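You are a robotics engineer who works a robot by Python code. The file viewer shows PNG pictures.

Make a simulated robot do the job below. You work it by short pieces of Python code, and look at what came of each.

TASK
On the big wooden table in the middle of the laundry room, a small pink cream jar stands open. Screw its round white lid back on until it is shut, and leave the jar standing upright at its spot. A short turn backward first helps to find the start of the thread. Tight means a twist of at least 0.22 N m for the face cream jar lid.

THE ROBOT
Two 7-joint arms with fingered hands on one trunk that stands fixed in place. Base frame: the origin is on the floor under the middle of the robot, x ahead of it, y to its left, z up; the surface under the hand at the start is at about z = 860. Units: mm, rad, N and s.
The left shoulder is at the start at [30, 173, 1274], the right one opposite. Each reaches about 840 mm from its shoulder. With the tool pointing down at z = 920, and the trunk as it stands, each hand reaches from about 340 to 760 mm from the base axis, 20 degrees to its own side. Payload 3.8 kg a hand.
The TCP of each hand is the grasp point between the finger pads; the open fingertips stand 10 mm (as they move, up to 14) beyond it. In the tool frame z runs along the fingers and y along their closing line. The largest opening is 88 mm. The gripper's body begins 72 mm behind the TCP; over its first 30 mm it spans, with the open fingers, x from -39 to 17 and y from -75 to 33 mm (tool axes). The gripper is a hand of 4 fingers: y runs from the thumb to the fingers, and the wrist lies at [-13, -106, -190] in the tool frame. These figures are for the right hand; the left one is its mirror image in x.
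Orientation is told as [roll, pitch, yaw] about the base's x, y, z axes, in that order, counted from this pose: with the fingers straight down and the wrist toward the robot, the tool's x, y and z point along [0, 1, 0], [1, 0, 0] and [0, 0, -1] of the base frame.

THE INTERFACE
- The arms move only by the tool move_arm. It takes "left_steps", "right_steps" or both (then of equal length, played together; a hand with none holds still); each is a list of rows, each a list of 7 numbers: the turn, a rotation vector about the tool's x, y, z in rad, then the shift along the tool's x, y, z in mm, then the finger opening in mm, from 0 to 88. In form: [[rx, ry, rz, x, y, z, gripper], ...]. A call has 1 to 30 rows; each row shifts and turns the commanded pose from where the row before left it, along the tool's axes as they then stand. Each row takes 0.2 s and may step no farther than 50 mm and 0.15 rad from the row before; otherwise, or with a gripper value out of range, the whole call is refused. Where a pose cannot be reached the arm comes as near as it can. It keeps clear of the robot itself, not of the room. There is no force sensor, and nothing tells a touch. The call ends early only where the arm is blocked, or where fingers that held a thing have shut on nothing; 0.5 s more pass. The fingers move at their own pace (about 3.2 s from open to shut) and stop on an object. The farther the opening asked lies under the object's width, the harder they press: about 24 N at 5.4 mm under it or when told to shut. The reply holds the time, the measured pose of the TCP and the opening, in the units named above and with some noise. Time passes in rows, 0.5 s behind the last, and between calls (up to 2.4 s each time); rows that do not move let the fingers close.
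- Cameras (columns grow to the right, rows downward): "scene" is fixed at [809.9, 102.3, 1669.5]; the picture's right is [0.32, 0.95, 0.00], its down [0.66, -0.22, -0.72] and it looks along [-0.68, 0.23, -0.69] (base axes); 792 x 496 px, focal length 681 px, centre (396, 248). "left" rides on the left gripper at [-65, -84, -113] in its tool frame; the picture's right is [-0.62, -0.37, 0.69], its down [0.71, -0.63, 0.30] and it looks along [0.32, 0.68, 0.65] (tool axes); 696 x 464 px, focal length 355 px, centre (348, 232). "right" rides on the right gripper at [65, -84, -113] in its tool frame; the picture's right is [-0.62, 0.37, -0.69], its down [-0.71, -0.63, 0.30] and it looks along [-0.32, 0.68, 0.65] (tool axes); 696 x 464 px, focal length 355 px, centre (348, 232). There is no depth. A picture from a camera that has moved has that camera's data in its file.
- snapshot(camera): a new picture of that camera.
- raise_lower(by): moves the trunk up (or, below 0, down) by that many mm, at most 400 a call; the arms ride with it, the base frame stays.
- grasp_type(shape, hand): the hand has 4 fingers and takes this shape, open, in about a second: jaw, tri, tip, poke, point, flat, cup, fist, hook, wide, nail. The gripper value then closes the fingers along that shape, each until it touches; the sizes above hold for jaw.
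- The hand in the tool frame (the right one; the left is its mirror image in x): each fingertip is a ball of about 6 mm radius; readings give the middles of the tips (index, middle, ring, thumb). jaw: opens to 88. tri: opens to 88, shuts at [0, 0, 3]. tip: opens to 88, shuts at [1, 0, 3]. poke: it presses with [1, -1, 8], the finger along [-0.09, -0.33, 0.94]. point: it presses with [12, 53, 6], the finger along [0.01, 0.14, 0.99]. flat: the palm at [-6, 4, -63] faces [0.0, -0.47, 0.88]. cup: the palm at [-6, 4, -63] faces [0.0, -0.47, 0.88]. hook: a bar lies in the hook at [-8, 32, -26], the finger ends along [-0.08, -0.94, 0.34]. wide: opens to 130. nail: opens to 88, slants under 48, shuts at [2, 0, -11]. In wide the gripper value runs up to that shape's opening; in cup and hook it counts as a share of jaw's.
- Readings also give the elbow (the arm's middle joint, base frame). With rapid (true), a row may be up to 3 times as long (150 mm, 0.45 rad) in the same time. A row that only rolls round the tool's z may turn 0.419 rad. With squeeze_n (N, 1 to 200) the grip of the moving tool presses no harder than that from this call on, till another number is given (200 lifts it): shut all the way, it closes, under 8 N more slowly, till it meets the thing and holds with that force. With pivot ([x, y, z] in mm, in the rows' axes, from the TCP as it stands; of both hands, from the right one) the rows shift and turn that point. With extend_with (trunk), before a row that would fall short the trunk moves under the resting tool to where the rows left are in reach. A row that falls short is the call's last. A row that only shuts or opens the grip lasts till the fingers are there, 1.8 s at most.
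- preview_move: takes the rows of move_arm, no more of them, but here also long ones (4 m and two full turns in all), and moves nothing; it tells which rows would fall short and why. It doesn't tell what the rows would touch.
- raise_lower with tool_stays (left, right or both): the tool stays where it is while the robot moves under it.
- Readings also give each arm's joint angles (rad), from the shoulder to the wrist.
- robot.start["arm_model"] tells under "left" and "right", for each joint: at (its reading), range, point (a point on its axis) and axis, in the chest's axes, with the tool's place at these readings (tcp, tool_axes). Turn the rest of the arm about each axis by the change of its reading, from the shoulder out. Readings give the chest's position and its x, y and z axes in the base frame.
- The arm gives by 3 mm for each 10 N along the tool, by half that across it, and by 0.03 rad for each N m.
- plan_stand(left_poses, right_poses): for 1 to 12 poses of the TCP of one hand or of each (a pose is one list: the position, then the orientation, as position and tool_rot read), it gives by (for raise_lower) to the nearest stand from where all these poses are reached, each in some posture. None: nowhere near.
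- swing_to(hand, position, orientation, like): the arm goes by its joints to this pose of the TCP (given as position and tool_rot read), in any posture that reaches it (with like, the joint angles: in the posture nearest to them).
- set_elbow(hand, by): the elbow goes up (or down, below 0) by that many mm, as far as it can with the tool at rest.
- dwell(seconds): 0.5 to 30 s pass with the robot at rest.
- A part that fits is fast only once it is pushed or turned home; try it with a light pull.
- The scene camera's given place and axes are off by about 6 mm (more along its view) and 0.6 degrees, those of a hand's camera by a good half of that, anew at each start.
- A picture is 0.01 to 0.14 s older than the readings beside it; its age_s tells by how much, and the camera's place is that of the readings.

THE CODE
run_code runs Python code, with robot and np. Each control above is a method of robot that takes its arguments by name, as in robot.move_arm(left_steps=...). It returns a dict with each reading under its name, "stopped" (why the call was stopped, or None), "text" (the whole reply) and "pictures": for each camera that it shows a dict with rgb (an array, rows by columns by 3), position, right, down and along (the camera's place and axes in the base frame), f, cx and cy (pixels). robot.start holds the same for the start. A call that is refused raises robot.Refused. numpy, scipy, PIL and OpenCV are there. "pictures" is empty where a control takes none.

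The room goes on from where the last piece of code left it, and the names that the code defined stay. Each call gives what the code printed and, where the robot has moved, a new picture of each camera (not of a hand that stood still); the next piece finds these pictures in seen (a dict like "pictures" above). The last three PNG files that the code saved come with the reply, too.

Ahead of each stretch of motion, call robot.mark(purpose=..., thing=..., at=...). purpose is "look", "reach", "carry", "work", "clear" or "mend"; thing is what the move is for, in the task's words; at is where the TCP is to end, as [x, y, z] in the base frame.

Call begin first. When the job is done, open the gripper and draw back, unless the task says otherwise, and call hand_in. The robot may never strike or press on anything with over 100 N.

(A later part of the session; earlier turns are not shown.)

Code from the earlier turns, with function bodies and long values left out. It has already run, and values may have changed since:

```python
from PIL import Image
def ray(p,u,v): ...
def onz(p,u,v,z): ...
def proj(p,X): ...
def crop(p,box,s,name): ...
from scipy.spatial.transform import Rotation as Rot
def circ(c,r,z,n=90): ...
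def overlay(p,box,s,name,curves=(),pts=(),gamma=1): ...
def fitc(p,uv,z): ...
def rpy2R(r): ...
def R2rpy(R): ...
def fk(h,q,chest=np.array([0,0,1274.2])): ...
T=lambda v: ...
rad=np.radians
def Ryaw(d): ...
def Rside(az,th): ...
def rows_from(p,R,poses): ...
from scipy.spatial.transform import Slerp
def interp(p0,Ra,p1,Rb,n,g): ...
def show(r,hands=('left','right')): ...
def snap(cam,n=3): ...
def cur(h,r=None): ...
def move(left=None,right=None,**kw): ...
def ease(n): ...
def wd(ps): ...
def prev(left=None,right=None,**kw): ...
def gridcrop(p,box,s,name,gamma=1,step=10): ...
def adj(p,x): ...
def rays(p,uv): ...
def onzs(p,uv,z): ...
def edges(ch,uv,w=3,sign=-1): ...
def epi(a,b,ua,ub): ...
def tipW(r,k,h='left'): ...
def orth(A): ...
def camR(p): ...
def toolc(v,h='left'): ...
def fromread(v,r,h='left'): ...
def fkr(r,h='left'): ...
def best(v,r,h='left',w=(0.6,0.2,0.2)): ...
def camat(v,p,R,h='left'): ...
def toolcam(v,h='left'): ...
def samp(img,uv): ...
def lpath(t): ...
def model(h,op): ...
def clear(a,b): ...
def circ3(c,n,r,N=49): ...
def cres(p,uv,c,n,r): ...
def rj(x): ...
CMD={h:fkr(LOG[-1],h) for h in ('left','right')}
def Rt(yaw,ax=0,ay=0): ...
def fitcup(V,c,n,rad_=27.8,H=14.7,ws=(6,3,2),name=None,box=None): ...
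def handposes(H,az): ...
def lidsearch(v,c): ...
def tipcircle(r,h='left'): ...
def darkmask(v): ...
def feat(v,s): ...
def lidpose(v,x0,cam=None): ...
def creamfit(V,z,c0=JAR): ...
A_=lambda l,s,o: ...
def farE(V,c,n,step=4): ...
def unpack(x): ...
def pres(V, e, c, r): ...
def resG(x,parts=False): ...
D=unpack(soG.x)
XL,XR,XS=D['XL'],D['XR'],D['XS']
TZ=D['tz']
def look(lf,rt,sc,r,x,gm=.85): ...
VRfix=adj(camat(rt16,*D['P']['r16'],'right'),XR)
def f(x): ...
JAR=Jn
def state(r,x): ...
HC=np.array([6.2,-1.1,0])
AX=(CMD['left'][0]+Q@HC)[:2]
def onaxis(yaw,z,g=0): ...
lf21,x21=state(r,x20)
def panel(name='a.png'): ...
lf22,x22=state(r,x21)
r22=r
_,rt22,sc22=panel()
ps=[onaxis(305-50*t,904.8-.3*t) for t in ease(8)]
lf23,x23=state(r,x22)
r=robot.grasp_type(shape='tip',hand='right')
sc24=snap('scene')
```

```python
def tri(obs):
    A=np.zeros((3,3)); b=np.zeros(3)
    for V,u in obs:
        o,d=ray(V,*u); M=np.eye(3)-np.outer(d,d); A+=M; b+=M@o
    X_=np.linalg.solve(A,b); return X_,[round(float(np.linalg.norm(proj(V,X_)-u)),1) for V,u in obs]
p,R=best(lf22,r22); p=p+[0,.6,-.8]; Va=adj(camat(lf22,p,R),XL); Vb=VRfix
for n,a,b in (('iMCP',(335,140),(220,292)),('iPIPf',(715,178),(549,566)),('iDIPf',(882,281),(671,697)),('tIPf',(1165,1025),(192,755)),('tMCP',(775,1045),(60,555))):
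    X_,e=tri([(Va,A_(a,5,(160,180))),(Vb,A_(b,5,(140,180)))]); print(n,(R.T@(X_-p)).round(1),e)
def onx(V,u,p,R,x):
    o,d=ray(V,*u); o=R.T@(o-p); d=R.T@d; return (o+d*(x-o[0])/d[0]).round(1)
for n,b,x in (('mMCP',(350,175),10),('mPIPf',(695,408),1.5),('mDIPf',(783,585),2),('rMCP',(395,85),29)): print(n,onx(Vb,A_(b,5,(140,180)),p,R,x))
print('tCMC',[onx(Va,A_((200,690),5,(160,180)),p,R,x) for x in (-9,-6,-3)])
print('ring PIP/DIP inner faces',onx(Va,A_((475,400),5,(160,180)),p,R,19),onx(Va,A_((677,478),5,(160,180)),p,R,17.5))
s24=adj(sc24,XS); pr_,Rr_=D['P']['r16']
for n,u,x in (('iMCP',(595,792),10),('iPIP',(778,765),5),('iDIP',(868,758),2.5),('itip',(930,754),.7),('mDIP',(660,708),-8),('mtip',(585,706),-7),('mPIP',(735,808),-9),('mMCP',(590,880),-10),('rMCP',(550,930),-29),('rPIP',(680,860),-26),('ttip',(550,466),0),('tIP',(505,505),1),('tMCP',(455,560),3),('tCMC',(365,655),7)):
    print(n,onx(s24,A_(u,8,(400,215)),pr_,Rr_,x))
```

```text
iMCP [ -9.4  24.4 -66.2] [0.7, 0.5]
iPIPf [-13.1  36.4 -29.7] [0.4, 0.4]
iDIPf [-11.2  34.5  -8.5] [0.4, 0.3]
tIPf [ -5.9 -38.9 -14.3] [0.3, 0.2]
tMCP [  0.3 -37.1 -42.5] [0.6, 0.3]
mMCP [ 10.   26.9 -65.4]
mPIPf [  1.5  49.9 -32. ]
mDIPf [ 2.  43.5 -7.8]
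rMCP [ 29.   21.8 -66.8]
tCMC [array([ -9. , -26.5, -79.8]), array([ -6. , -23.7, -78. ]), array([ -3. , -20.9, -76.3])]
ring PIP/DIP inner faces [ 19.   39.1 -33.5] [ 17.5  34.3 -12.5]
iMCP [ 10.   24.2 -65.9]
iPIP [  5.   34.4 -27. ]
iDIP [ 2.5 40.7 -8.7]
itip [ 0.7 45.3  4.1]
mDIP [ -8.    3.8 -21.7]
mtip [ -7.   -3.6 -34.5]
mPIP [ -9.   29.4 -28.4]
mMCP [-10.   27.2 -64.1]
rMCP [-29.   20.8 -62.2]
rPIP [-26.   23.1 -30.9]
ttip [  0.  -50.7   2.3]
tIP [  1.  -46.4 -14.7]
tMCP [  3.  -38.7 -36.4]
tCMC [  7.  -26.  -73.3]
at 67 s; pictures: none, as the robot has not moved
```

```python
def chain(pts,rs,n=5):
    Pn=[];Rn=[]
    for (a,ra),(b,rb) in zip(zip(pts[:-1],rs[:-1]),zip(pts[1:],rs[1:])):
        for s_ in np.linspace(0,1,n): Pn.append(np.array(a)*(1-s_)+np.array(b)*s_); Rn.append(ra*(1-s_)+rb*s_)
    return Pn,Rn
def model2(h,shape,yi=30.5,yt=-34):
    ch=[([(0,yt,2.5),(-.5,yt-5,-14),(0,yt*.6-16.5,-41),(3,yt*.3-20,-58),(6,-24,-77)],[6.5,8.5,10,14,12]),
        ([(7,20,-70),(2,-35,-103)],[13,14]),([(-10,20,-72),(-12,-35,-103)],[13,14]),([(-26,18,-70),(-24,-35,-103)],[13,14]),
        ([(-13,-55,-122),(-13,-75,-150),(-13,-106,-190)],[37,37,50]),([(70,-94,-123),(10,-55,-120)],[22,8])]
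    if shape=='jaw': ch+=[([(4.7,yi,3.3),(4.5,yi+4.5,-8.5),(6,37,-29.5),(9.4,24.4,-66)],[5.7,7,8,8]),([(-9,yi+1,3),(-9,43.5,-8),(-9,50,-32),(-10,27,-65)],[5.8,7,8,8]),([(-23,yi-3.5,.5),(-24,34,-12),(-26,39,-33),(-29,22,-66)],[5.5,7,8,8])]
    else: ch+=[([(.7,yi,3),(2,yi+4,-8),(5,35,-28),(9.4,24.4,-66)],[5.7,7,8,8]),([(-7,-3,-37),(-8,3,-23),(-9,27,-27),(-10,27,-65)],[5.8,6.5,7.5,8]),([(-21,-7,-43),(-23,0,-29),(-26,21,-31),(-29,22,-66)],[5.5,8,9,8])]
    Pn=[];Rn=[]
    for a,b in ch: u,v=chain(a,b); Pn+=u; Rn+=v
    Pn=np.array(Pn,float)
    if h=='left': Pn[:,0]*=-1
    return Pn,np.array(Rn)
A,ra=model2('left','jaw'); Ar=np.linalg.norm(A[:,:2]-HC[:2],axis=1)
def pinch(az,th,ph,dd,zc=2.5,zl=901):
    Qh=Rside(az,th)@Rot.from_rotvec([0,0,rad(-ph)]).as_matrix()
    half=np.sqrt(33.3**2-dd**2)/np.cos(rad(ph)); B,rb=model2('right','tip',half-1,-half-1)
    W=B@Qh.T; h=TZ+zc-(W[:,2]-rb).min(); mid=Qh@np.array([.3,-1,2.7])
    pos=np.r_[JAR-dd*np.array([np.cos(rad(az)),np.sin(rad(az))])-mid[:2],h]; W=W+pos
    Wr=np.linalg.norm(W[:,:2]-JAR,axis=1)
    Dm=np.hypot(Ar[:,None]-Wr[None],(zl-A[:,2])[:,None]-W[None,:,2])-ra[:,None]-rb[None]
    near=(B[:,2]>-100); Dn=Dm[:,near]; i,j=np.unravel_index(Dn.argmin(),Dn.shape)
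    return pos,Qh,dict(sweep=Dn.min().round(1),who=B[near][j].round().tolist(),far=Dm[:,~near].min().round(),index=(pos+Qh@[.7,half-1,3])[2].round(1),thumb=(pos+Qh@[0,-half-1,2.5])[2].round(1),jar=(Wr-rb-27.8)[-30:].min().round(1))
for dd in (6,10,14):
  for th in (15,20,25,30):
    for ph in (0,6,12):
        print(dd,th,ph,{k:(float(v) if k!='who' else v) for k,v in pinch(112,th,ph,dd)[2].items()})
```

```text
6 15 0 {'sweep': -6.7, 'who': [5.0, 35.0, -28.0], 'far': -3.0, 'index': 890.3, 'thumb': 889.7, 'jar': -1.1}
6 15 6 {'sweep': -8.5, 'who': [5.0, 35.0, -28.0], 'far': 11.0, 'index': 891.4, 'thumb': 884.2, 'jar': -1.1}
6 15 12 {'sweep': -13.1, 'who': [4.0, 35.0, -23.0], 'far': 14.0, 'index': 905.1, 'thumb': 891.1, 'jar': -1.1}
6 20 0 {'sweep': -6.2, 'who': [5.0, 35.0, -28.0], 'far': -11.0, 'index': 886.7, 'thumb': 886.2, 'jar': -1.1}
6 20 6 {'sweep': -7.9, 'who': [5.0, 35.0, -28.0], 'far': 3.0, 'index': 887.7, 'thumb': 880.7, 'jar': -1.1}
6 20 12 {'sweep': -10.3, 'who': [5.0, 35.0, -28.0], 'far': 17.0, 'index': 889.4, 'thumb': 875.9, 'jar': -1.2}
6 25 0 {'sweep': -6.7, 'who': [6.0, 32.0, -38.0], 'far': -17.0, 'index': 883.1, 'thumb': 882.7, 'jar': -1.3}
6 25 6 {'sweep': -8.5, 'who': [6.0, 32.0, -38.0], 'far': -4.0, 'index': 884.0, 'thumb': 877.3, 'jar': -1.3}
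6 25 12 {'sweep': -10.9, 'who': [6.0, 32.0, -38.0], 'far': 9.0, 'index': 885.9, 'thumb': 872.8, 'jar': -1.4}
6 30 0 {'sweep': -7.5, 'who': [6.0, 32.0, -38.0], 'far': -22.0, 'index': 879.4, 'thumb': 879.0, 'jar': -1.6}
6 30 6 {'sweep': -9.5, 'who': [6.0, 32.0, -38.0], 'far': -10.0, 'index': 880.2, 'thumb': 873.9, 'jar': -1.8}
6 30 12 {'sweep': -12.8, 'who': [6.0, 32.0, -38.0], 'far': 2.0, 'index': 883.2, 'thumb': 870.8, 'jar': -1.9}
10 15 0 {'sweep': -5.8, 'who': [1.0, 33.0, -2.0], 'far': -1.0, 'index': 890.3, 'thumb': 889.7, 'jar': 2.9}
10 15 6 {'sweep': -7.1, 'who': [1.0, 33.0, -2.0], 'far': 13.0, 'index': 891.3, 'thumb': 884.3, 'jar': 2.9}
10 15 12 {'sweep': -14.0, 'who': [4.0, 35.0, -23.0], 'far': 16.0, 'index': 904.9, 'thumb': 891.3, 'jar': 2.8}
10 20 0 {'sweep': -4.6, 'who': [5.0, 35.0, -28.0], 'far': -9.0, 'index': 886.7, 'thumb': 886.2, 'jar': 2.9}
10 20 6 {'sweep': -6.4, 'who': [5.0, 35.0, -28.0], 'far': 5.0, 'index': 887.6, 'thumb': 880.8, 'jar': 2.8}
10 20 12 {'sweep': -8.9, 'who': [5.0, 35.0, -28.0], 'far': 18.0, 'index': 889.3, 'thumb': 876.1, 'jar': 2.8}
10 25 0 {'sweep': -4.2, 'who': [5.0, 35.0, -28.0], 'far': -16.0, 'index': 883.1, 'thumb': 882.7, 'jar': 2.7}
10 25 6 {'sweep': -6.0, 'who': [5.0, 35.0, -28.0], 'far': -3.0, 'index': 883.9, 'thumb': 877.4, 'jar': 2.6}
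10 25 12 {'sweep': -8.7, 'who': [5.0, 35.0, -28.0], 'far': 11.0, 'index': 885.7, 'thumb': 873.0, 'jar': 2.5}
10 30 0 {'sweep': -5.0, 'who': [6.0, 32.0, -38.0], 'far': -22.0, 'index': 879.4, 'thumb': 879.0, 'jar': 2.3}
10 30 6 {'sweep': -7.0, 'who': [6.0, 32.0, -38.0], 'far': -9.0, 'index': 880.2, 'thumb': 874.0, 'jar': 2.2}
10 30 12 {'sweep': -9.8, 'who': [6.0, 32.0, -38.0], 'far': 3.0, 'index': 882.8, 'thumb': 870.8, 'jar': 2.0}
14 15 0 {'sweep': -5.6, 'who': [1.0, 31.0, -2.0], 'far': 1.0, 'index': 890.3, 'thumb': 889.7, 'jar': 6.9}
14 15 6 {'sweep': -6.8, 'who': [1.0, 31.0, -2.0], 'far': 14.0, 'index': 891.1, 'thumb': 884.5, 'jar': 6.8}
14 15 12 {'sweep': -13.5, 'who': [1.0, 32.0, -2.0], 'far': 18.0, 'index': 904.5, 'thumb': 891.6, 'jar': 6.8}
14 20 0 {'sweep': -3.3, 'who': [2.0, 32.0, -5.0], 'far': -7.0, 'index': 886.7, 'thumb': 886.2, 'jar': 6.9}
14 20 6 {'sweep': -4.5, 'who': [2.0, 32.0, -5.0], 'far': 6.0, 'index': 887.4, 'thumb': 881.0, 'jar': 6.8}
14 20 12 {'sweep': -6.9, 'who': [4.0, 35.0, -23.0], 'far': 20.0, 'index': 888.9, 'thumb': 876.4, 'jar': 6.7}
14 25 0 {'sweep': -2.3, 'who': [5.0, 35.0, -28.0], 'far': -15.0, 'index': 883.1, 'thumb': 882.7, 'jar': 6.7}
14 25 6 {'sweep': -4.3, 'who': [5.0, 35.0, -28.0], 'far': -1.0, 'index': 883.8, 'thumb': 877.6, 'jar': 6.6}
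14 25 12 {'sweep': -7.0, 'who': [5.0, 35.0, -28.0], 'far': 12.0, 'index': 885.4, 'thumb': 873.3, 'jar': 6.5}
14 30 0 {'sweep': -2.1, 'who': [6.0, 32.0, -38.0], 'far': -21.0, 'index': 879.4, 'thumb': 879.0, 'jar': 6.3}
14 30 6 {'sweep': -4.1, 'who': [6.0, 32.0, -38.0], 'far': -8.0, 'index': 880.0, 'thumb': 874.2, 'jar': 6.2}
14 30 12 {'sweep': -7.2, 'who': [5.0, 35.0, -28.0], 'far': 5.0, 'index': 882.2, 'thumb': 870.8, 'jar': 6.0}
at 67 s; pictures: none, as the robot has not moved
```

```python
def clr(yaw,zl,pos,Qh,shape='tip',yi=31,yt=-33):
    B,rb=model2('right',shape,yi,yt); W=pos+B@Qh.T; q,Qy,_=onaxis(yaw,zl); U=q+A@Qy.T
    return (np.linalg.norm(U[:,None]-W[None],axis=2)-ra[:,None]-rb[None]).min()
print('yaw       ',' '.join('%3d'%y for y in range(0,360,10)))
for dd,th,ph in [(9,22,0),(9,22,4),(9,22,7),(9,25,8),(9,28,0),(14,23,6),(18,23,6),(22,24,6),(26,25,6),(30,25,6)]:
    pos,Qh,inf=pinch(112,th,ph,dd)
    for zl in (905,901): print('%2d %2d %d %d'%(dd,th,ph,zl-900),' ',' '.join('%3d'%round(clr(y,zl,pos,Qh,yi=np.sqrt(33.3**2-dd**2)-1,yt=-np.sqrt(33.3**2-dd**2)-1)) for y in range(0,360,10)),inf['index'])
```

```text
yaw          0  10  20  30  40  50  60  70  80  90 100 110 120 130 140 150 160 170 180 190 200 210 220 230 240 250 260 270 280 290 300 310 320 330 340 350
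 9 22 0 5     0   0  -3  -9  -2   2   3   6   9   5   3   3   3   4   2   0  -1   1   3   5   4   4   2   2   2   1   2   3   4   3   3   2  -1  -1  -1   0 885.3
 9 22 0 1    -2  -3  -6 -12  -5  -1   1   4   7   2  -1  -1  -1   1   1  -2  -3  -2   0   2   1   0  -1  -1  -1  -2  -1   2   1  -1   0  -1  -3  -4  -4  -3 885.3
 9 22 4 5    -1  -1   0   0   5   5   5   8  10   6   4   4   4   4   2  -1  -2   0   2   5   8   7   6   5   5   5   5   6   6   4   4   1  -2  -3  -2  -1 885.9
 9 22 4 1    -2  -4  -3  -3   1   2   3   6   8   3   0   0   0   1   0  -2  -4  -4  -1   2   4   4   2   2   2   1   2   3   2   0   1  -1  -4  -5  -5  -4 885.9
 9 22 7 5    -1  -2  -1   1   5   7   7   9  11   7   5   5   4   4   1  -2  -3  -1   1   4   8  10   9   8   7   7   7   8   6   5   3   1  -3  -3  -3  -2 886.3
 9 22 7 1    -3  -4  -4  -2   2   4   5   7   8   4   1   1   0   1   0  -3  -5  -4  -2   1   5   7   5   4   4   4   4   4   3   1   1  -1  -5  -6  -6  -5 886.3
 9 25 8 5    -1  -2  -1   2   6   8   9  10  11   7   5   5   5   3   1  -2  -2  -1   2   6   9  11  11  10   9   8   6   7   7   4   2   0  -3  -5  -3  -1 884.2
 9 25 8 1    -3  -4  -3  -1   3   5   6   8   9   5   2   2   1   1  -1  -3  -5  -4  -1   2   6   8   7   6   6   5   4   5   4   2   0  -1  -5  -7  -6  -4 884.2
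 9 28 0 5     1   0 -14 -15  -3   2   4   6   8   5   3   4   4   5   3   1   1   3   6   8   6   5   5   4   2   1   1   2   5   4   4   2  -1  -3  -1   2 880.9
 9 28 0 1    -1  -2 -17 -18  -5   0   1   4   6   2   0   0   0   2   2  -1  -2   0   3   5   3   3   1   1  -1  -1   0   1   2   0   1   0  -3  -5  -3  -1 880.9
14 23 6 5     0   0   2   5   8   7   8   9  12   9   7   6   6   6   2   0   0   2   5   9  11  10  10   8   8   8   7   8   9   7   4   2   0  -1   0   1 885.2
14 23 6 1    -2  -3  -1   2   5   4   5   7  10   6   3   3   3   4   1  -3  -3  -2   2   6   8   7   6   5   5   5   4   5   6   3   2   0  -2  -4  -3  -2 885.2
18 23 6 5     1   1   4   7   9   8   8   9  12  11   9   8   8   5   2   0   1   4   8  12  12  11  11   9   8   9   8   8  10   7   4   3   2   1   1   2 885.0
18 23 6 1    -2  -2   1   3   6   4   4   6  10   8   6   5   6   4   0  -3  -2   1   5   9   9   7   7   6   5   6   4   4   7   6   2   0   0  -3  -2   0 885.0
22 24 6 5     2   4   8   7  11   9   8   9  11  13  11  11   8   4   2   2   4   8  12  16  14  12  11  11   9   9   9   8   9   7   5   5   3   2   3   2 884.0
22 24 6 1    -1   1   5   4   8   6   5   5   8  11   8   8   7   2  -1  -2   1   5   9  14  11   9   8   7   6   5   6   5   6   4   2   1   1  -1   0  -1 884.0
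26 25 6 5     5   8  13   7  11  11   9   8  10  12  14  10   6   3   2   4   8  12  17  21  17  14  12  12  11   9   9   9   9   6   6   5   3   4   3   3 882.9
26 25 6 1     2   6  10   4   8   8   6   5   6  10  11   8   3   0  -1   1   5  10  15  17  14  11   9   8   7   6   6   6   5   3   2   3   0   1   0   0 882.9
30 25 6 5     9  14  17  10  12  15  11   9   8   9  11   6   4   3   5   9  13  18  23  25  21  17  14  12  11  10   9   9   7   6   6   4   4   4   3   5 882.3
30 25 6 1     7  12  15   7   9  12   8   5   5   6   8   4   1   0   2   6  11  16  21  22  18  14  11   8   8   7   5   6   4   3   3   1   1   1   0   3 882.3
at 67 s; pictures: none, as the robot has not moved
```

```python
ys=np.arange(300,-31,-10); zl=lambda y:905.5-4*min(1,(300-y)/330)
print('           ',' '.join('%3d'%y for y in ys))
for dd in (10,14,18):
    out=[]
    for th in range(22,37,2):
        for ph in range(0,13,2):
            pos,Qh,inf=pinch(112,th,ph,dd,zc=2); hf=np.sqrt(33.3**2-dd**2)
            c=np.array([clr(y,zl(y),pos,Qh,yi=hf-1,yt=-hf-1) for y in ys]); out.append((c[ys>=20].min(),th,ph,c,inf))
    out.sort(key=lambda a:-a[0])
    for m,th,ph,c,inf in out[:3]: print(dd,th,'%2d'%ph,'%4.1f'%m,' '.join('%3d'%round(v) for v in c),inf['index'],inf['thumb'])
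```

```text
300 290 280 270 260 250 240 230 220 210 200 190 180 170 160 150 140 130 120 110 100  90  80  70  60  50  40  30  20  10   0 -10 -20 -30
10 30  8 -1.8   2   4   8   6   5   7  10  11  12  12  12   8   4   1  -2  -2   0   3   5   5   5   7  10   9   8   8   7  -1  -2  -2  -2  -2  -5  -7 879.9 871.8
10 26  6 -1.8   3   6   7   7   6   7   8   9  10  10  11   7   3   0  -1  -1   1   4   4   4   4   6  10   8   6   6   6  -2  -1  -2  -2  -2  -4  -5 882.7 876.2
10 22  4 -2.0   4   5   7   6   5   5   5   5   6   8   8   6   2  -1  -2  -1   2   4   3   3   3   5   9   7   4   3   3  -1  -2  -3  -2  -2  -4  -4 885.4 880.8
14 30  8 -0.5   4   6  10   9   8  10  12  13  13  14  15  11   6   3   0   0   1   5   7   7   7   9  13  10   9  10   9   0   0  -1  -1   1  -2  -4 879.7 872.0
14 28  8 -0.7   4   7  10  10   9  11  11  12  13  14  14  10   6   2   0  -1   1   5   6   7   7   9  13  10   9   9   9   2   1  -1  -1   0  -2  -4 881.2 873.3
14 24  6 -0.7   5   8   9   9   8   9   9   9  10  11  11   9   5   2   0  -1   1   5   5   5   6   8  12   8   7   6   7   2   0  -2  -1  -1  -2  -4 884.0 877.8
18 28  8  0.5   5   8  12  12  12  12  12  13  14  15  16  13   9   5   2   0   2   5   8   8   9  11  13  10   9  10  10   3   4   1   0   1   0  -2 880.9 873.6
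18 26  6  0.5   6   8  11  10  10  10  10  11  12  12  14  13   9   5   2   1   2   5   8   7   8  10  11   9   7   7   7   0   4   1   0   1   0  -1 882.3 876.6
18 30  8  0.3   6   8  12  11  11  12  13  14  14  15  17  14  10   6   2   1   2   5   9   9   9  11  13  11  10  11   9   0   2   2   0   2   0  -2 879.4 872.2
at 67 s; pictures: none, as the robot has not moved
```

```python
pP,QP,inf=pinch(112,28,8,13,zc=2.7); print(pP,inf)
q0,Rb=CMD['right']; sr=Slerp([0,1],Rot.from_matrix([Rb,QP]))
RP=[(q0+(pP-q0)*np.array([t**1.4,t**1.4,1-(1-t)**1.6]),sr(min(1,t*1.25)).as_matrix(),74) for t in ease(9)]
B,rb=model2('right','tip',42,-44)
print([(round(clr(255,905.5,a,b,yi=42,yt=-44)),round(((a+B@b.T)[:,2]-rb).min()-TZ)) for a,b,g in RP])
if prev(right=RP):
    robot.mark(purpose='reach',thing='small pink cream jar',at=[float(v) for v in pP])
    r=move(right=RP); r25=r; print(fkr(r,'right')[0]-pP,[l for l in r['text'].split('\n') if 'reach' in l or 'allow' in l])
    lf25,rt25,sc25=snap('left'),snap('right'),snap('scene')
    p,R=best(rt25,r,'right'); V=adj(camat(rt25,p,R,'right'),XR)
    overlay(V,(180,180,440,440),5,'a.png',[circ(JAR,27.6,TZ+29.1),circ(JAR,27.3,TZ+.7)],gamma=.6)
    gridcrop(sc25,(420,215,580,345),8,'b.png',.6)
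```

```text
[193.77017352 508.64279731 879.061105  ] {'sweep': np.float64(-5.4), 'who': [5.0, 35.0, -28.0], 'far': np.float64(-1.0), 'index': np.float64(881.9), 'thumb': np.float64(874.0), 'jar': np.float64(5.3)}
[(28, 31), (27, 26), (25, 20), (22, 15), (23, 10), (23, 8), (18, 6), (14, 3), (11, 3)]
every row is in reach
right fingertips at the last pose, as now bent (base frame): [[234.0, 531.0, 883.0], [207.0, 472.0, 891.0], [210.0, 460.0, 882.0], [149.0, 488.0, 872.0]]
t 72.1 stopped None chest [-0.4, 0.2, 1194.8]
right [193.8, 507.3, 878.6] [61.99 -6.88 25.84] 76.4 [[0.0, 40.6, 4.6], [-7.9, -3.3, -39.6], [-21.8, -6.2, -45.9], [-0.6, -43.9, 1.2]] q [-1.162, 1.81, 0.061, 1.176, -0.038, -0.775, 0.977] elbow [148.0, 126.5, 1188.1]
[0.29579539 0.43511842 0.56517113] ["right joints allow a turn about the tool's z of: [0.0, 0.0]"]
at 72 s; pictures: scene, right, a.png, b.png
```

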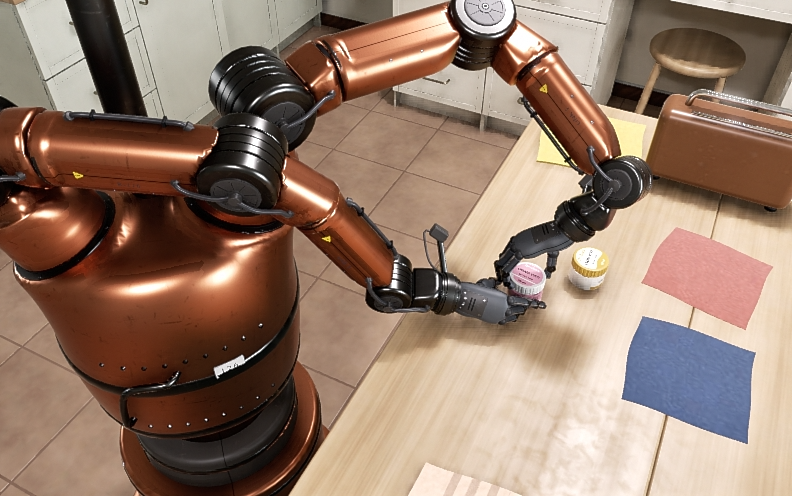

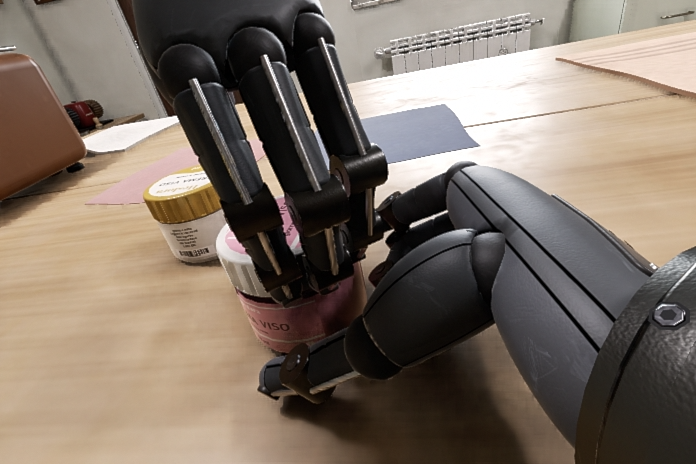

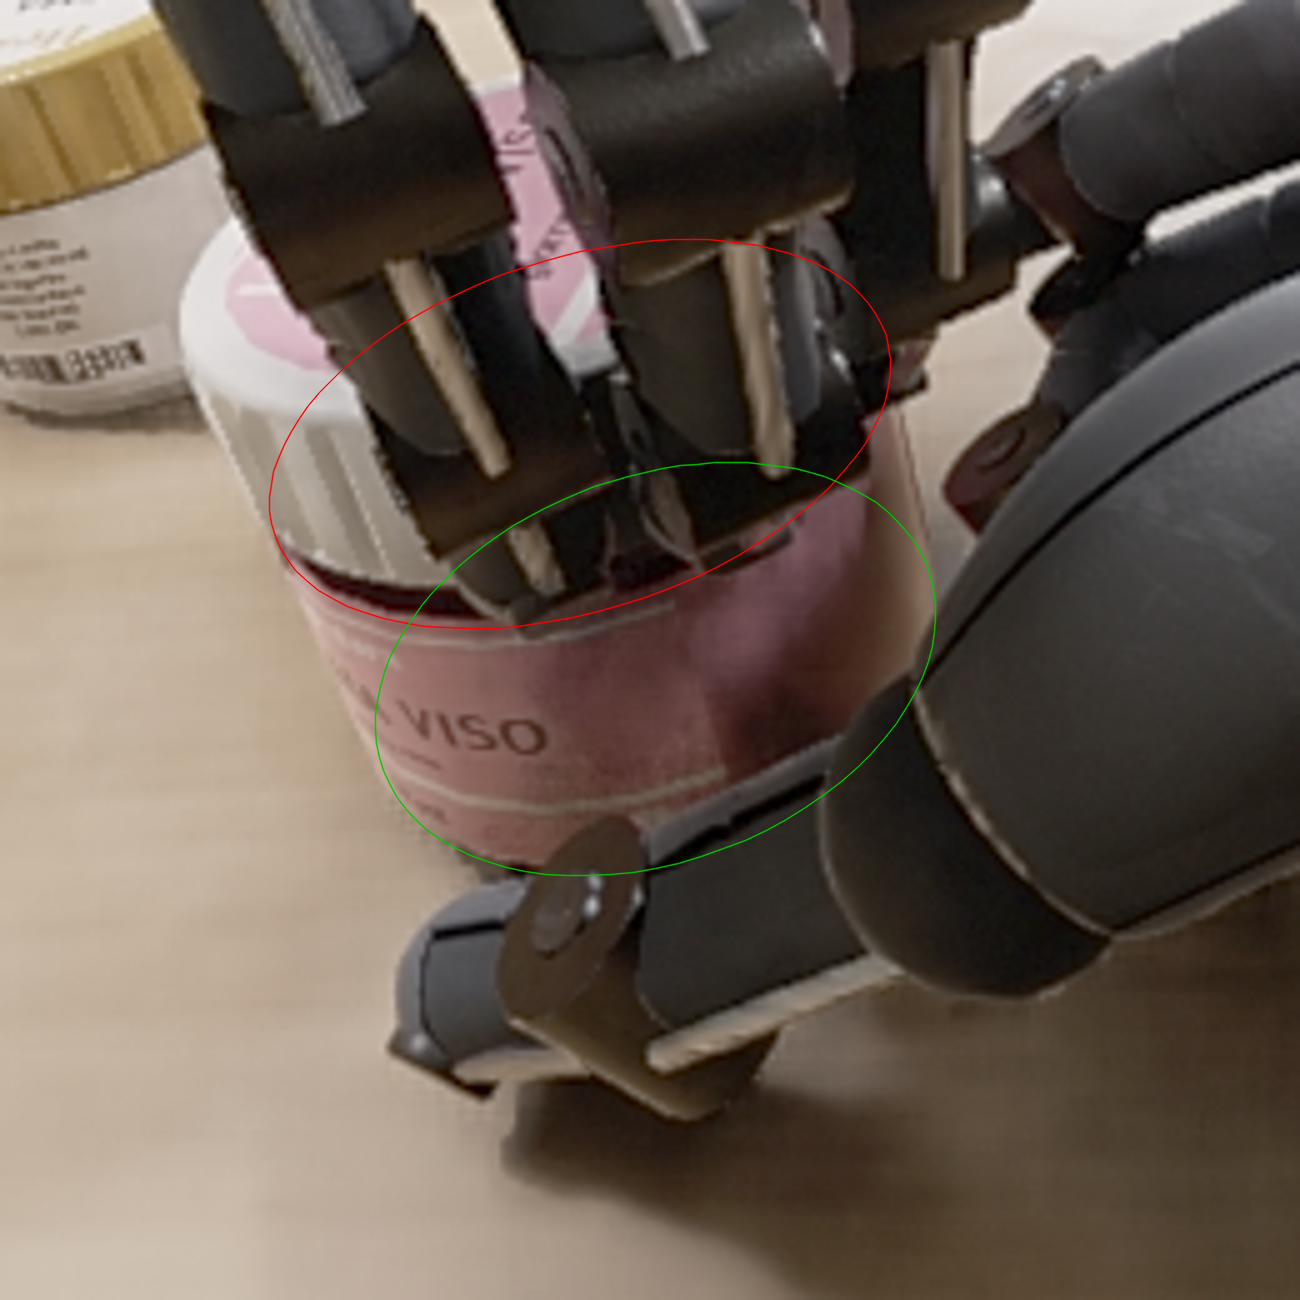

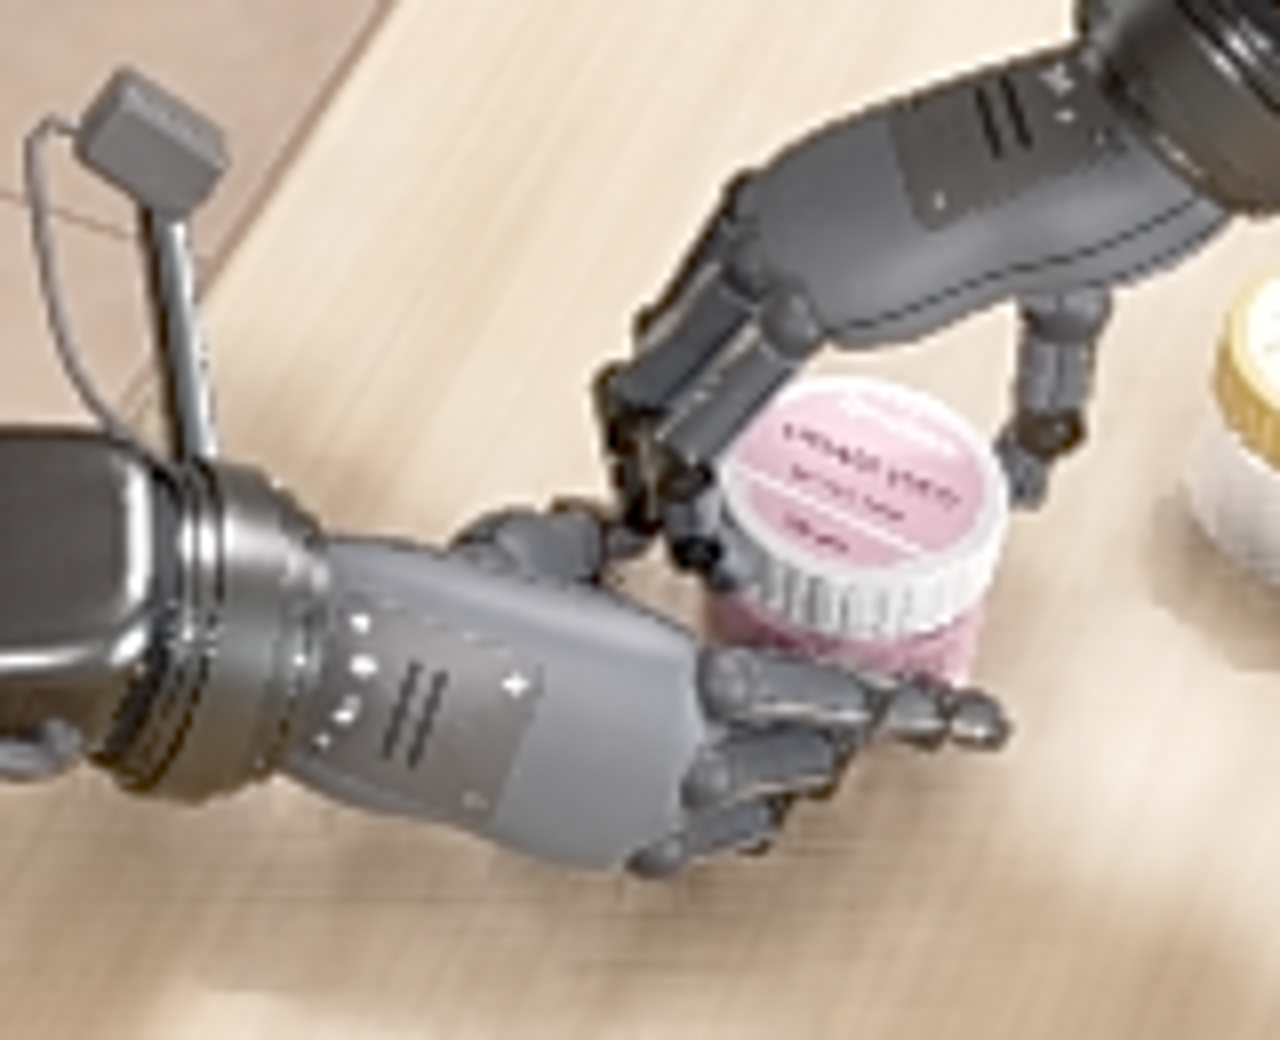

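```python
ok=prev(left=[onaxis(y,904.5) for y in (275,295)]+[onaxis(y,zl(y)-1) for y in range(280,-40,-15)])
if ok:
    robot.mark(purpose='reach',thing='small pink cream jar',at=[float(v) for v in pP])
    r=move(right=[(pP,QP,0)],squeeze_n=4); r26=r; show(r,['left'])
    lf26,x26=state(r,x23); rt26=snap('right')
    overlay(dict(V,rgb=rt26['rgb']),(180,180,440,440),5,'a.png',[circ(JAR,27.6,TZ+29.1),circ(JAR,27.3,TZ+.7)],gamma=.6)
```

```text
every row is in reach
left fingertips at the last pose, as now bent (base frame): [[206.0, 495.0, 897.0], [215.0, 506.0, 897.0], [220.0, 519.0, 900.0], [157.0, 535.0, 898.0]]
t 77.3 stopped None chest [-0.4, 0.2, 1194.8]
right [193.4, 507.0, 879.0] [61.99 -6.88 25.84] 63.1 [[0.5, 35.2, 4.6], [-6.5, -3.4, -45.7], [-21.4, -5.8, -51.8], [0.3, -28.9, 3.0]] q [-1.162, 1.808, 0.061, 1.18, -0.04, -0.777, 0.977] elbow [148.0, 126.5, 1188.1]
t 77.3 stopped None chest [-0.4, 0.2, 1194.8]
left [181.5, 521.9, 905.3] [   0.06   -0.11 -105.08] 50.5 [[-4.6, 27.8, 3.3], [10.6, 30.5, 2.9], [23.3, 25.9, -0.4], [0.1, -34.3, 3.3]] q [-1.306, -1.072, -1.984, 1.529, 2.286, -1.508, 0.794] elbow [-12.2, 493.5, 1229.7]
lid in tool [ 6.75 -1.69 -5.27] [ 0.05  0.16 -2.65] corr 0.94
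cmd [180.62 523.   904.5 ] fk-cmd [ 0.8  -1.14  1.65] best-cmd [ 0.82 -1.34  1.29]
at 78 s; pictures: scene, right, a.png
```

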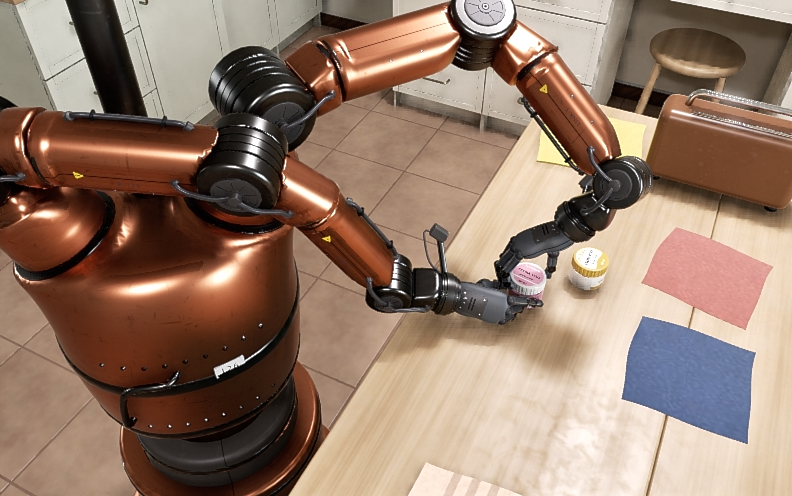

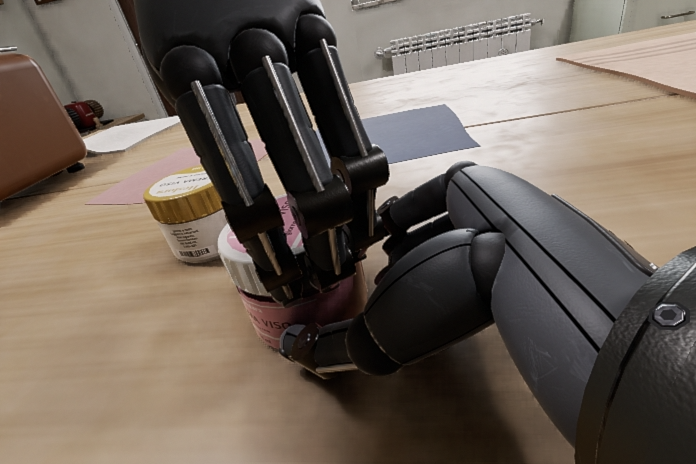

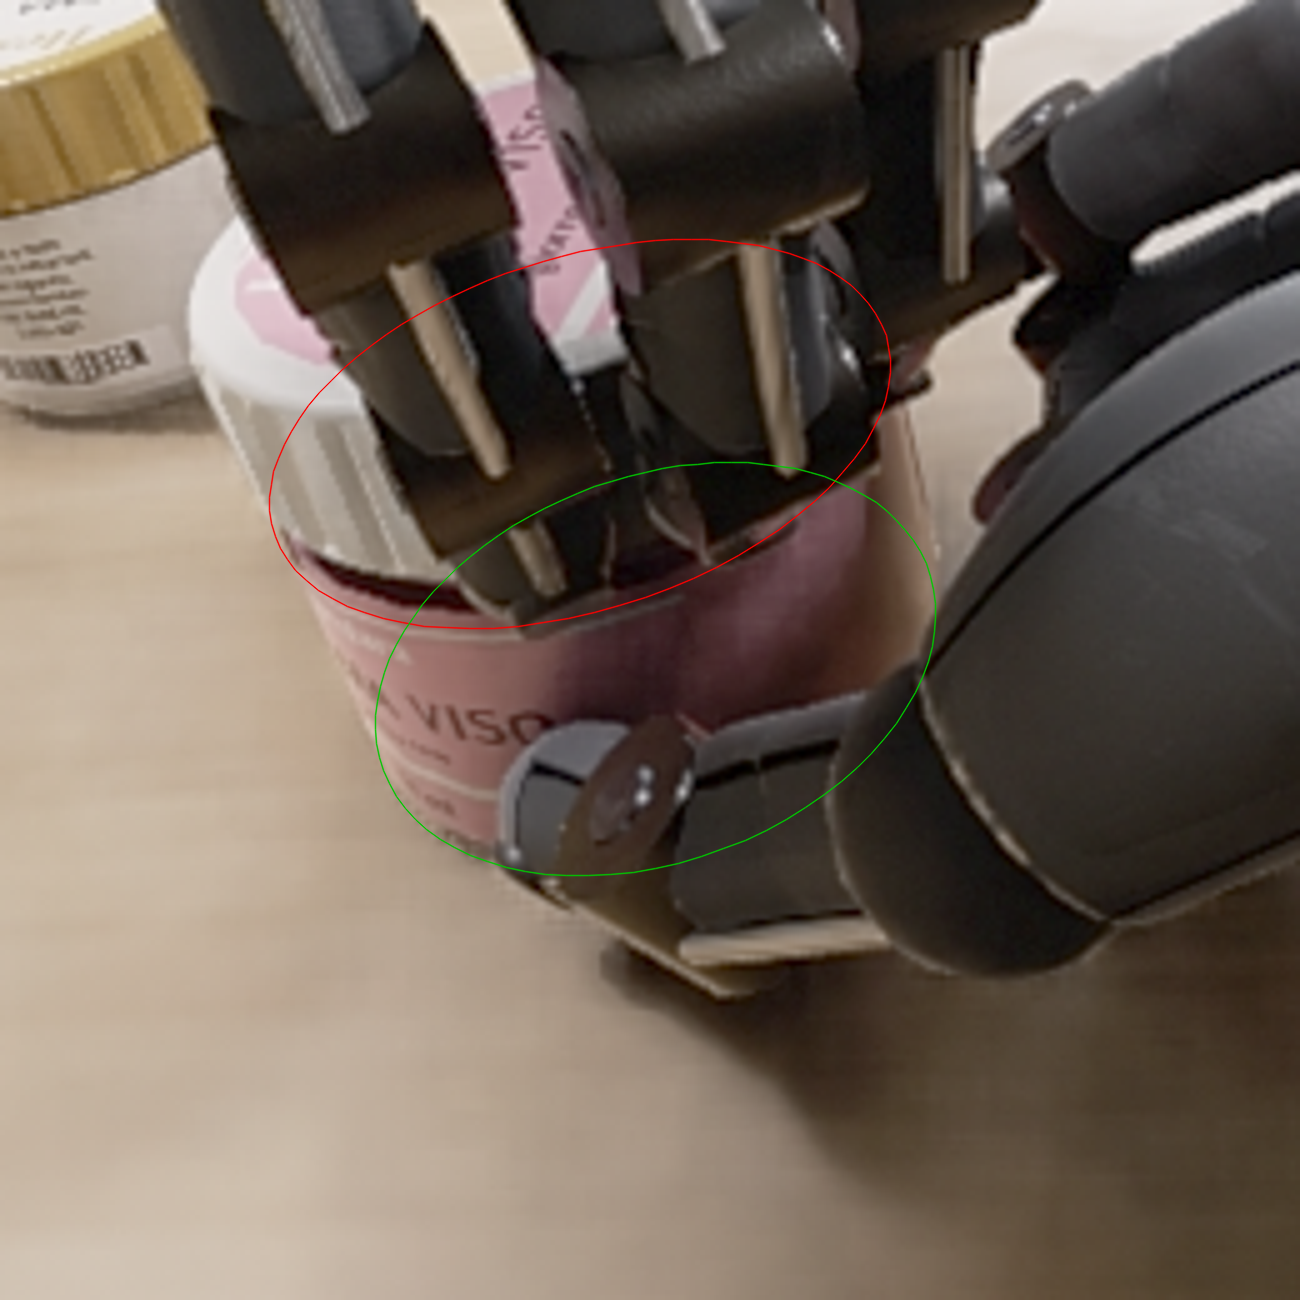

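```python
def panel(name='a.png'):
    lf,rt,sc=snap('left',2),snap('right',2),snap('scene',2)
    Image.fromarray(np.hstack([gridcrop(lf,(330,245,480,425),4,None,.8),gridcrop(rt,(205,185,425,365),4,None,.6),gridcrop(sc,(495,250,555,330),9,None,.9)])).save(name); return lf,rt,sc
AX=AX+[0.8,0.4]
robot.mark(purpose='work',thing='round white lid',at=[float(v) for v in onaxis(293,904.7)[0]])
r=move(left=[onaxis(255+38*t,904.7) for t in ease(6)]); lf27,x27=state(r,x26); r27=r; show(r,['right'])
_,rt27,sc27=panel()
```

```text
t 79.3 stopped None chest [-0.4, 0.2, 1194.7]
left [183.8, 519.8, 904.6] [  0.    -0.17 -66.92] 50.7 [[-4.6, 27.8, 3.3], [9.4, 29.5, 2.9], [23.3, 25.9, -0.4], [1.3, -35.8, 1.9]] q [-1.108, -1.07, -1.925, 1.637, 2.452, -1.187, 1.218] elbow [-70.2, 479.2, 1236.0]
lid in tool [ 7.03 -2.75 -5.52] [ 0.24  0.69 -0.9 ] corr 0.87
cmd [182.42 519.43 904.7 ] fk-cmd [ 0.85 -0.04  1.31] best-cmd [ 0.82 -0.3   0.77]
t 79.3 stopped None chest [-0.4, 0.2, 1194.7]
right [195.3, 508.1, 879.2] [61.99 -6.88 25.9 ] 60.2 [[0.2, 32.4, 6.3], [-6.5, -3.4, -45.7], [-21.4, -5.8, -51.8], [-0.8, -26.0, 2.1]] q [-1.161, 1.806, 0.059, 1.183, -0.042, -0.777, 0.979] elbow [151.9, 129.5, 1186.4]
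at 80 s; pictures: scene, right, left
```

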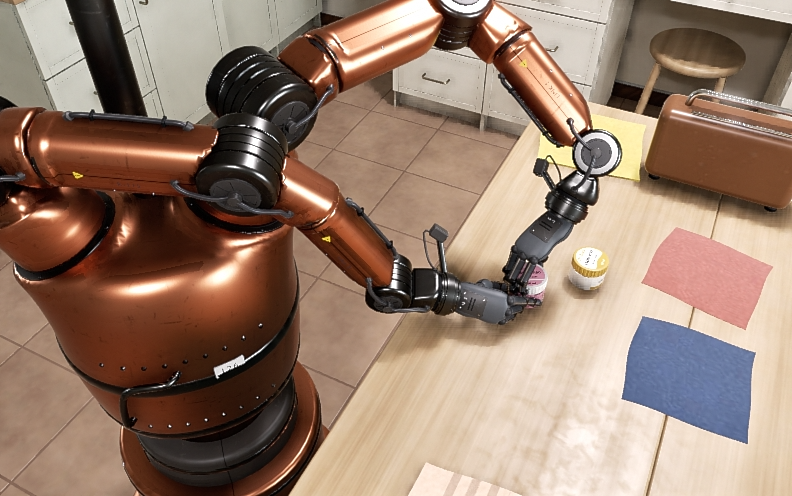

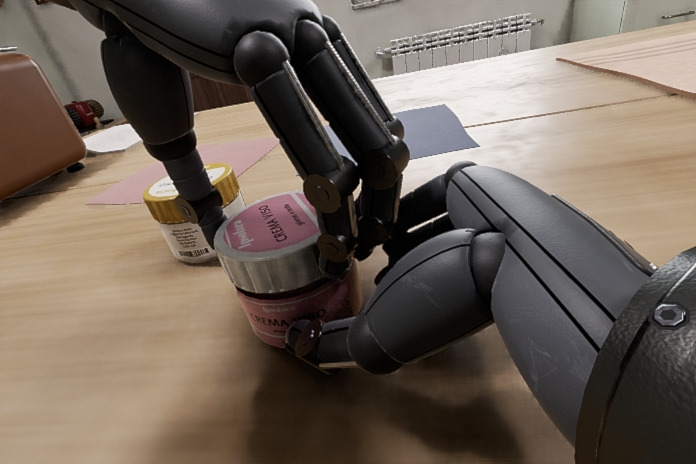

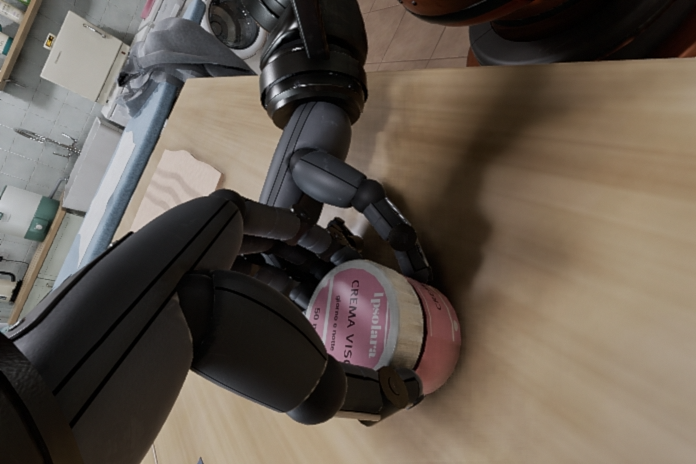

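```python
def rel(r,lf,rt,x):
    p,R=best(lf,r); c=p+R@x[:3]; pr_,Rr_=best(rt,r,'right')
    for k,n in ((0,'index'),(3,'thumb')):
        t=pr_+Rr_@np.array(r['right_fingertips'][k]); d=t[:2]-c[:2]; print(n,t.round(1),'r',np.linalg.norm(d).round(1),'az',np.degrees(np.arctan2(d[1],d[0])).round())
    print('lid',c.round(1)); return c,adj(camat(rt,pr_,Rr_,'right'),XR)
rel(r26,lf26,rt26,x26)
c,V=rel(r27,lf27,rt27,x27)
overlay(V,(190,170,440,400),5,'b.png',[circ(c,27.6,TZ+29.1),circ(c,27.3,TZ+.7),circ(c,28,c[2])],gamma=.55)
gridcrop(lf27,(280,180,480,420),5,'c.png',.55); gridcrop(sc27,(480,245,570,335),12,'d.png',.6);
```

```text
index [223.2 527.5 882.3] r 35.3 az 10.0
thumb [166.5 498.4 875.2] r 31.9 az -133.0
lid [188.4 521.6 911.1]
index [221.2 527.6 880.7] r 32.7 az 6.0
thumb [170.8 498.4 874.8] r 31.5 az -124.0
lid [188.6 524.4 911. ]
at 80 s; pictures: b.png, c.png, d.png
```

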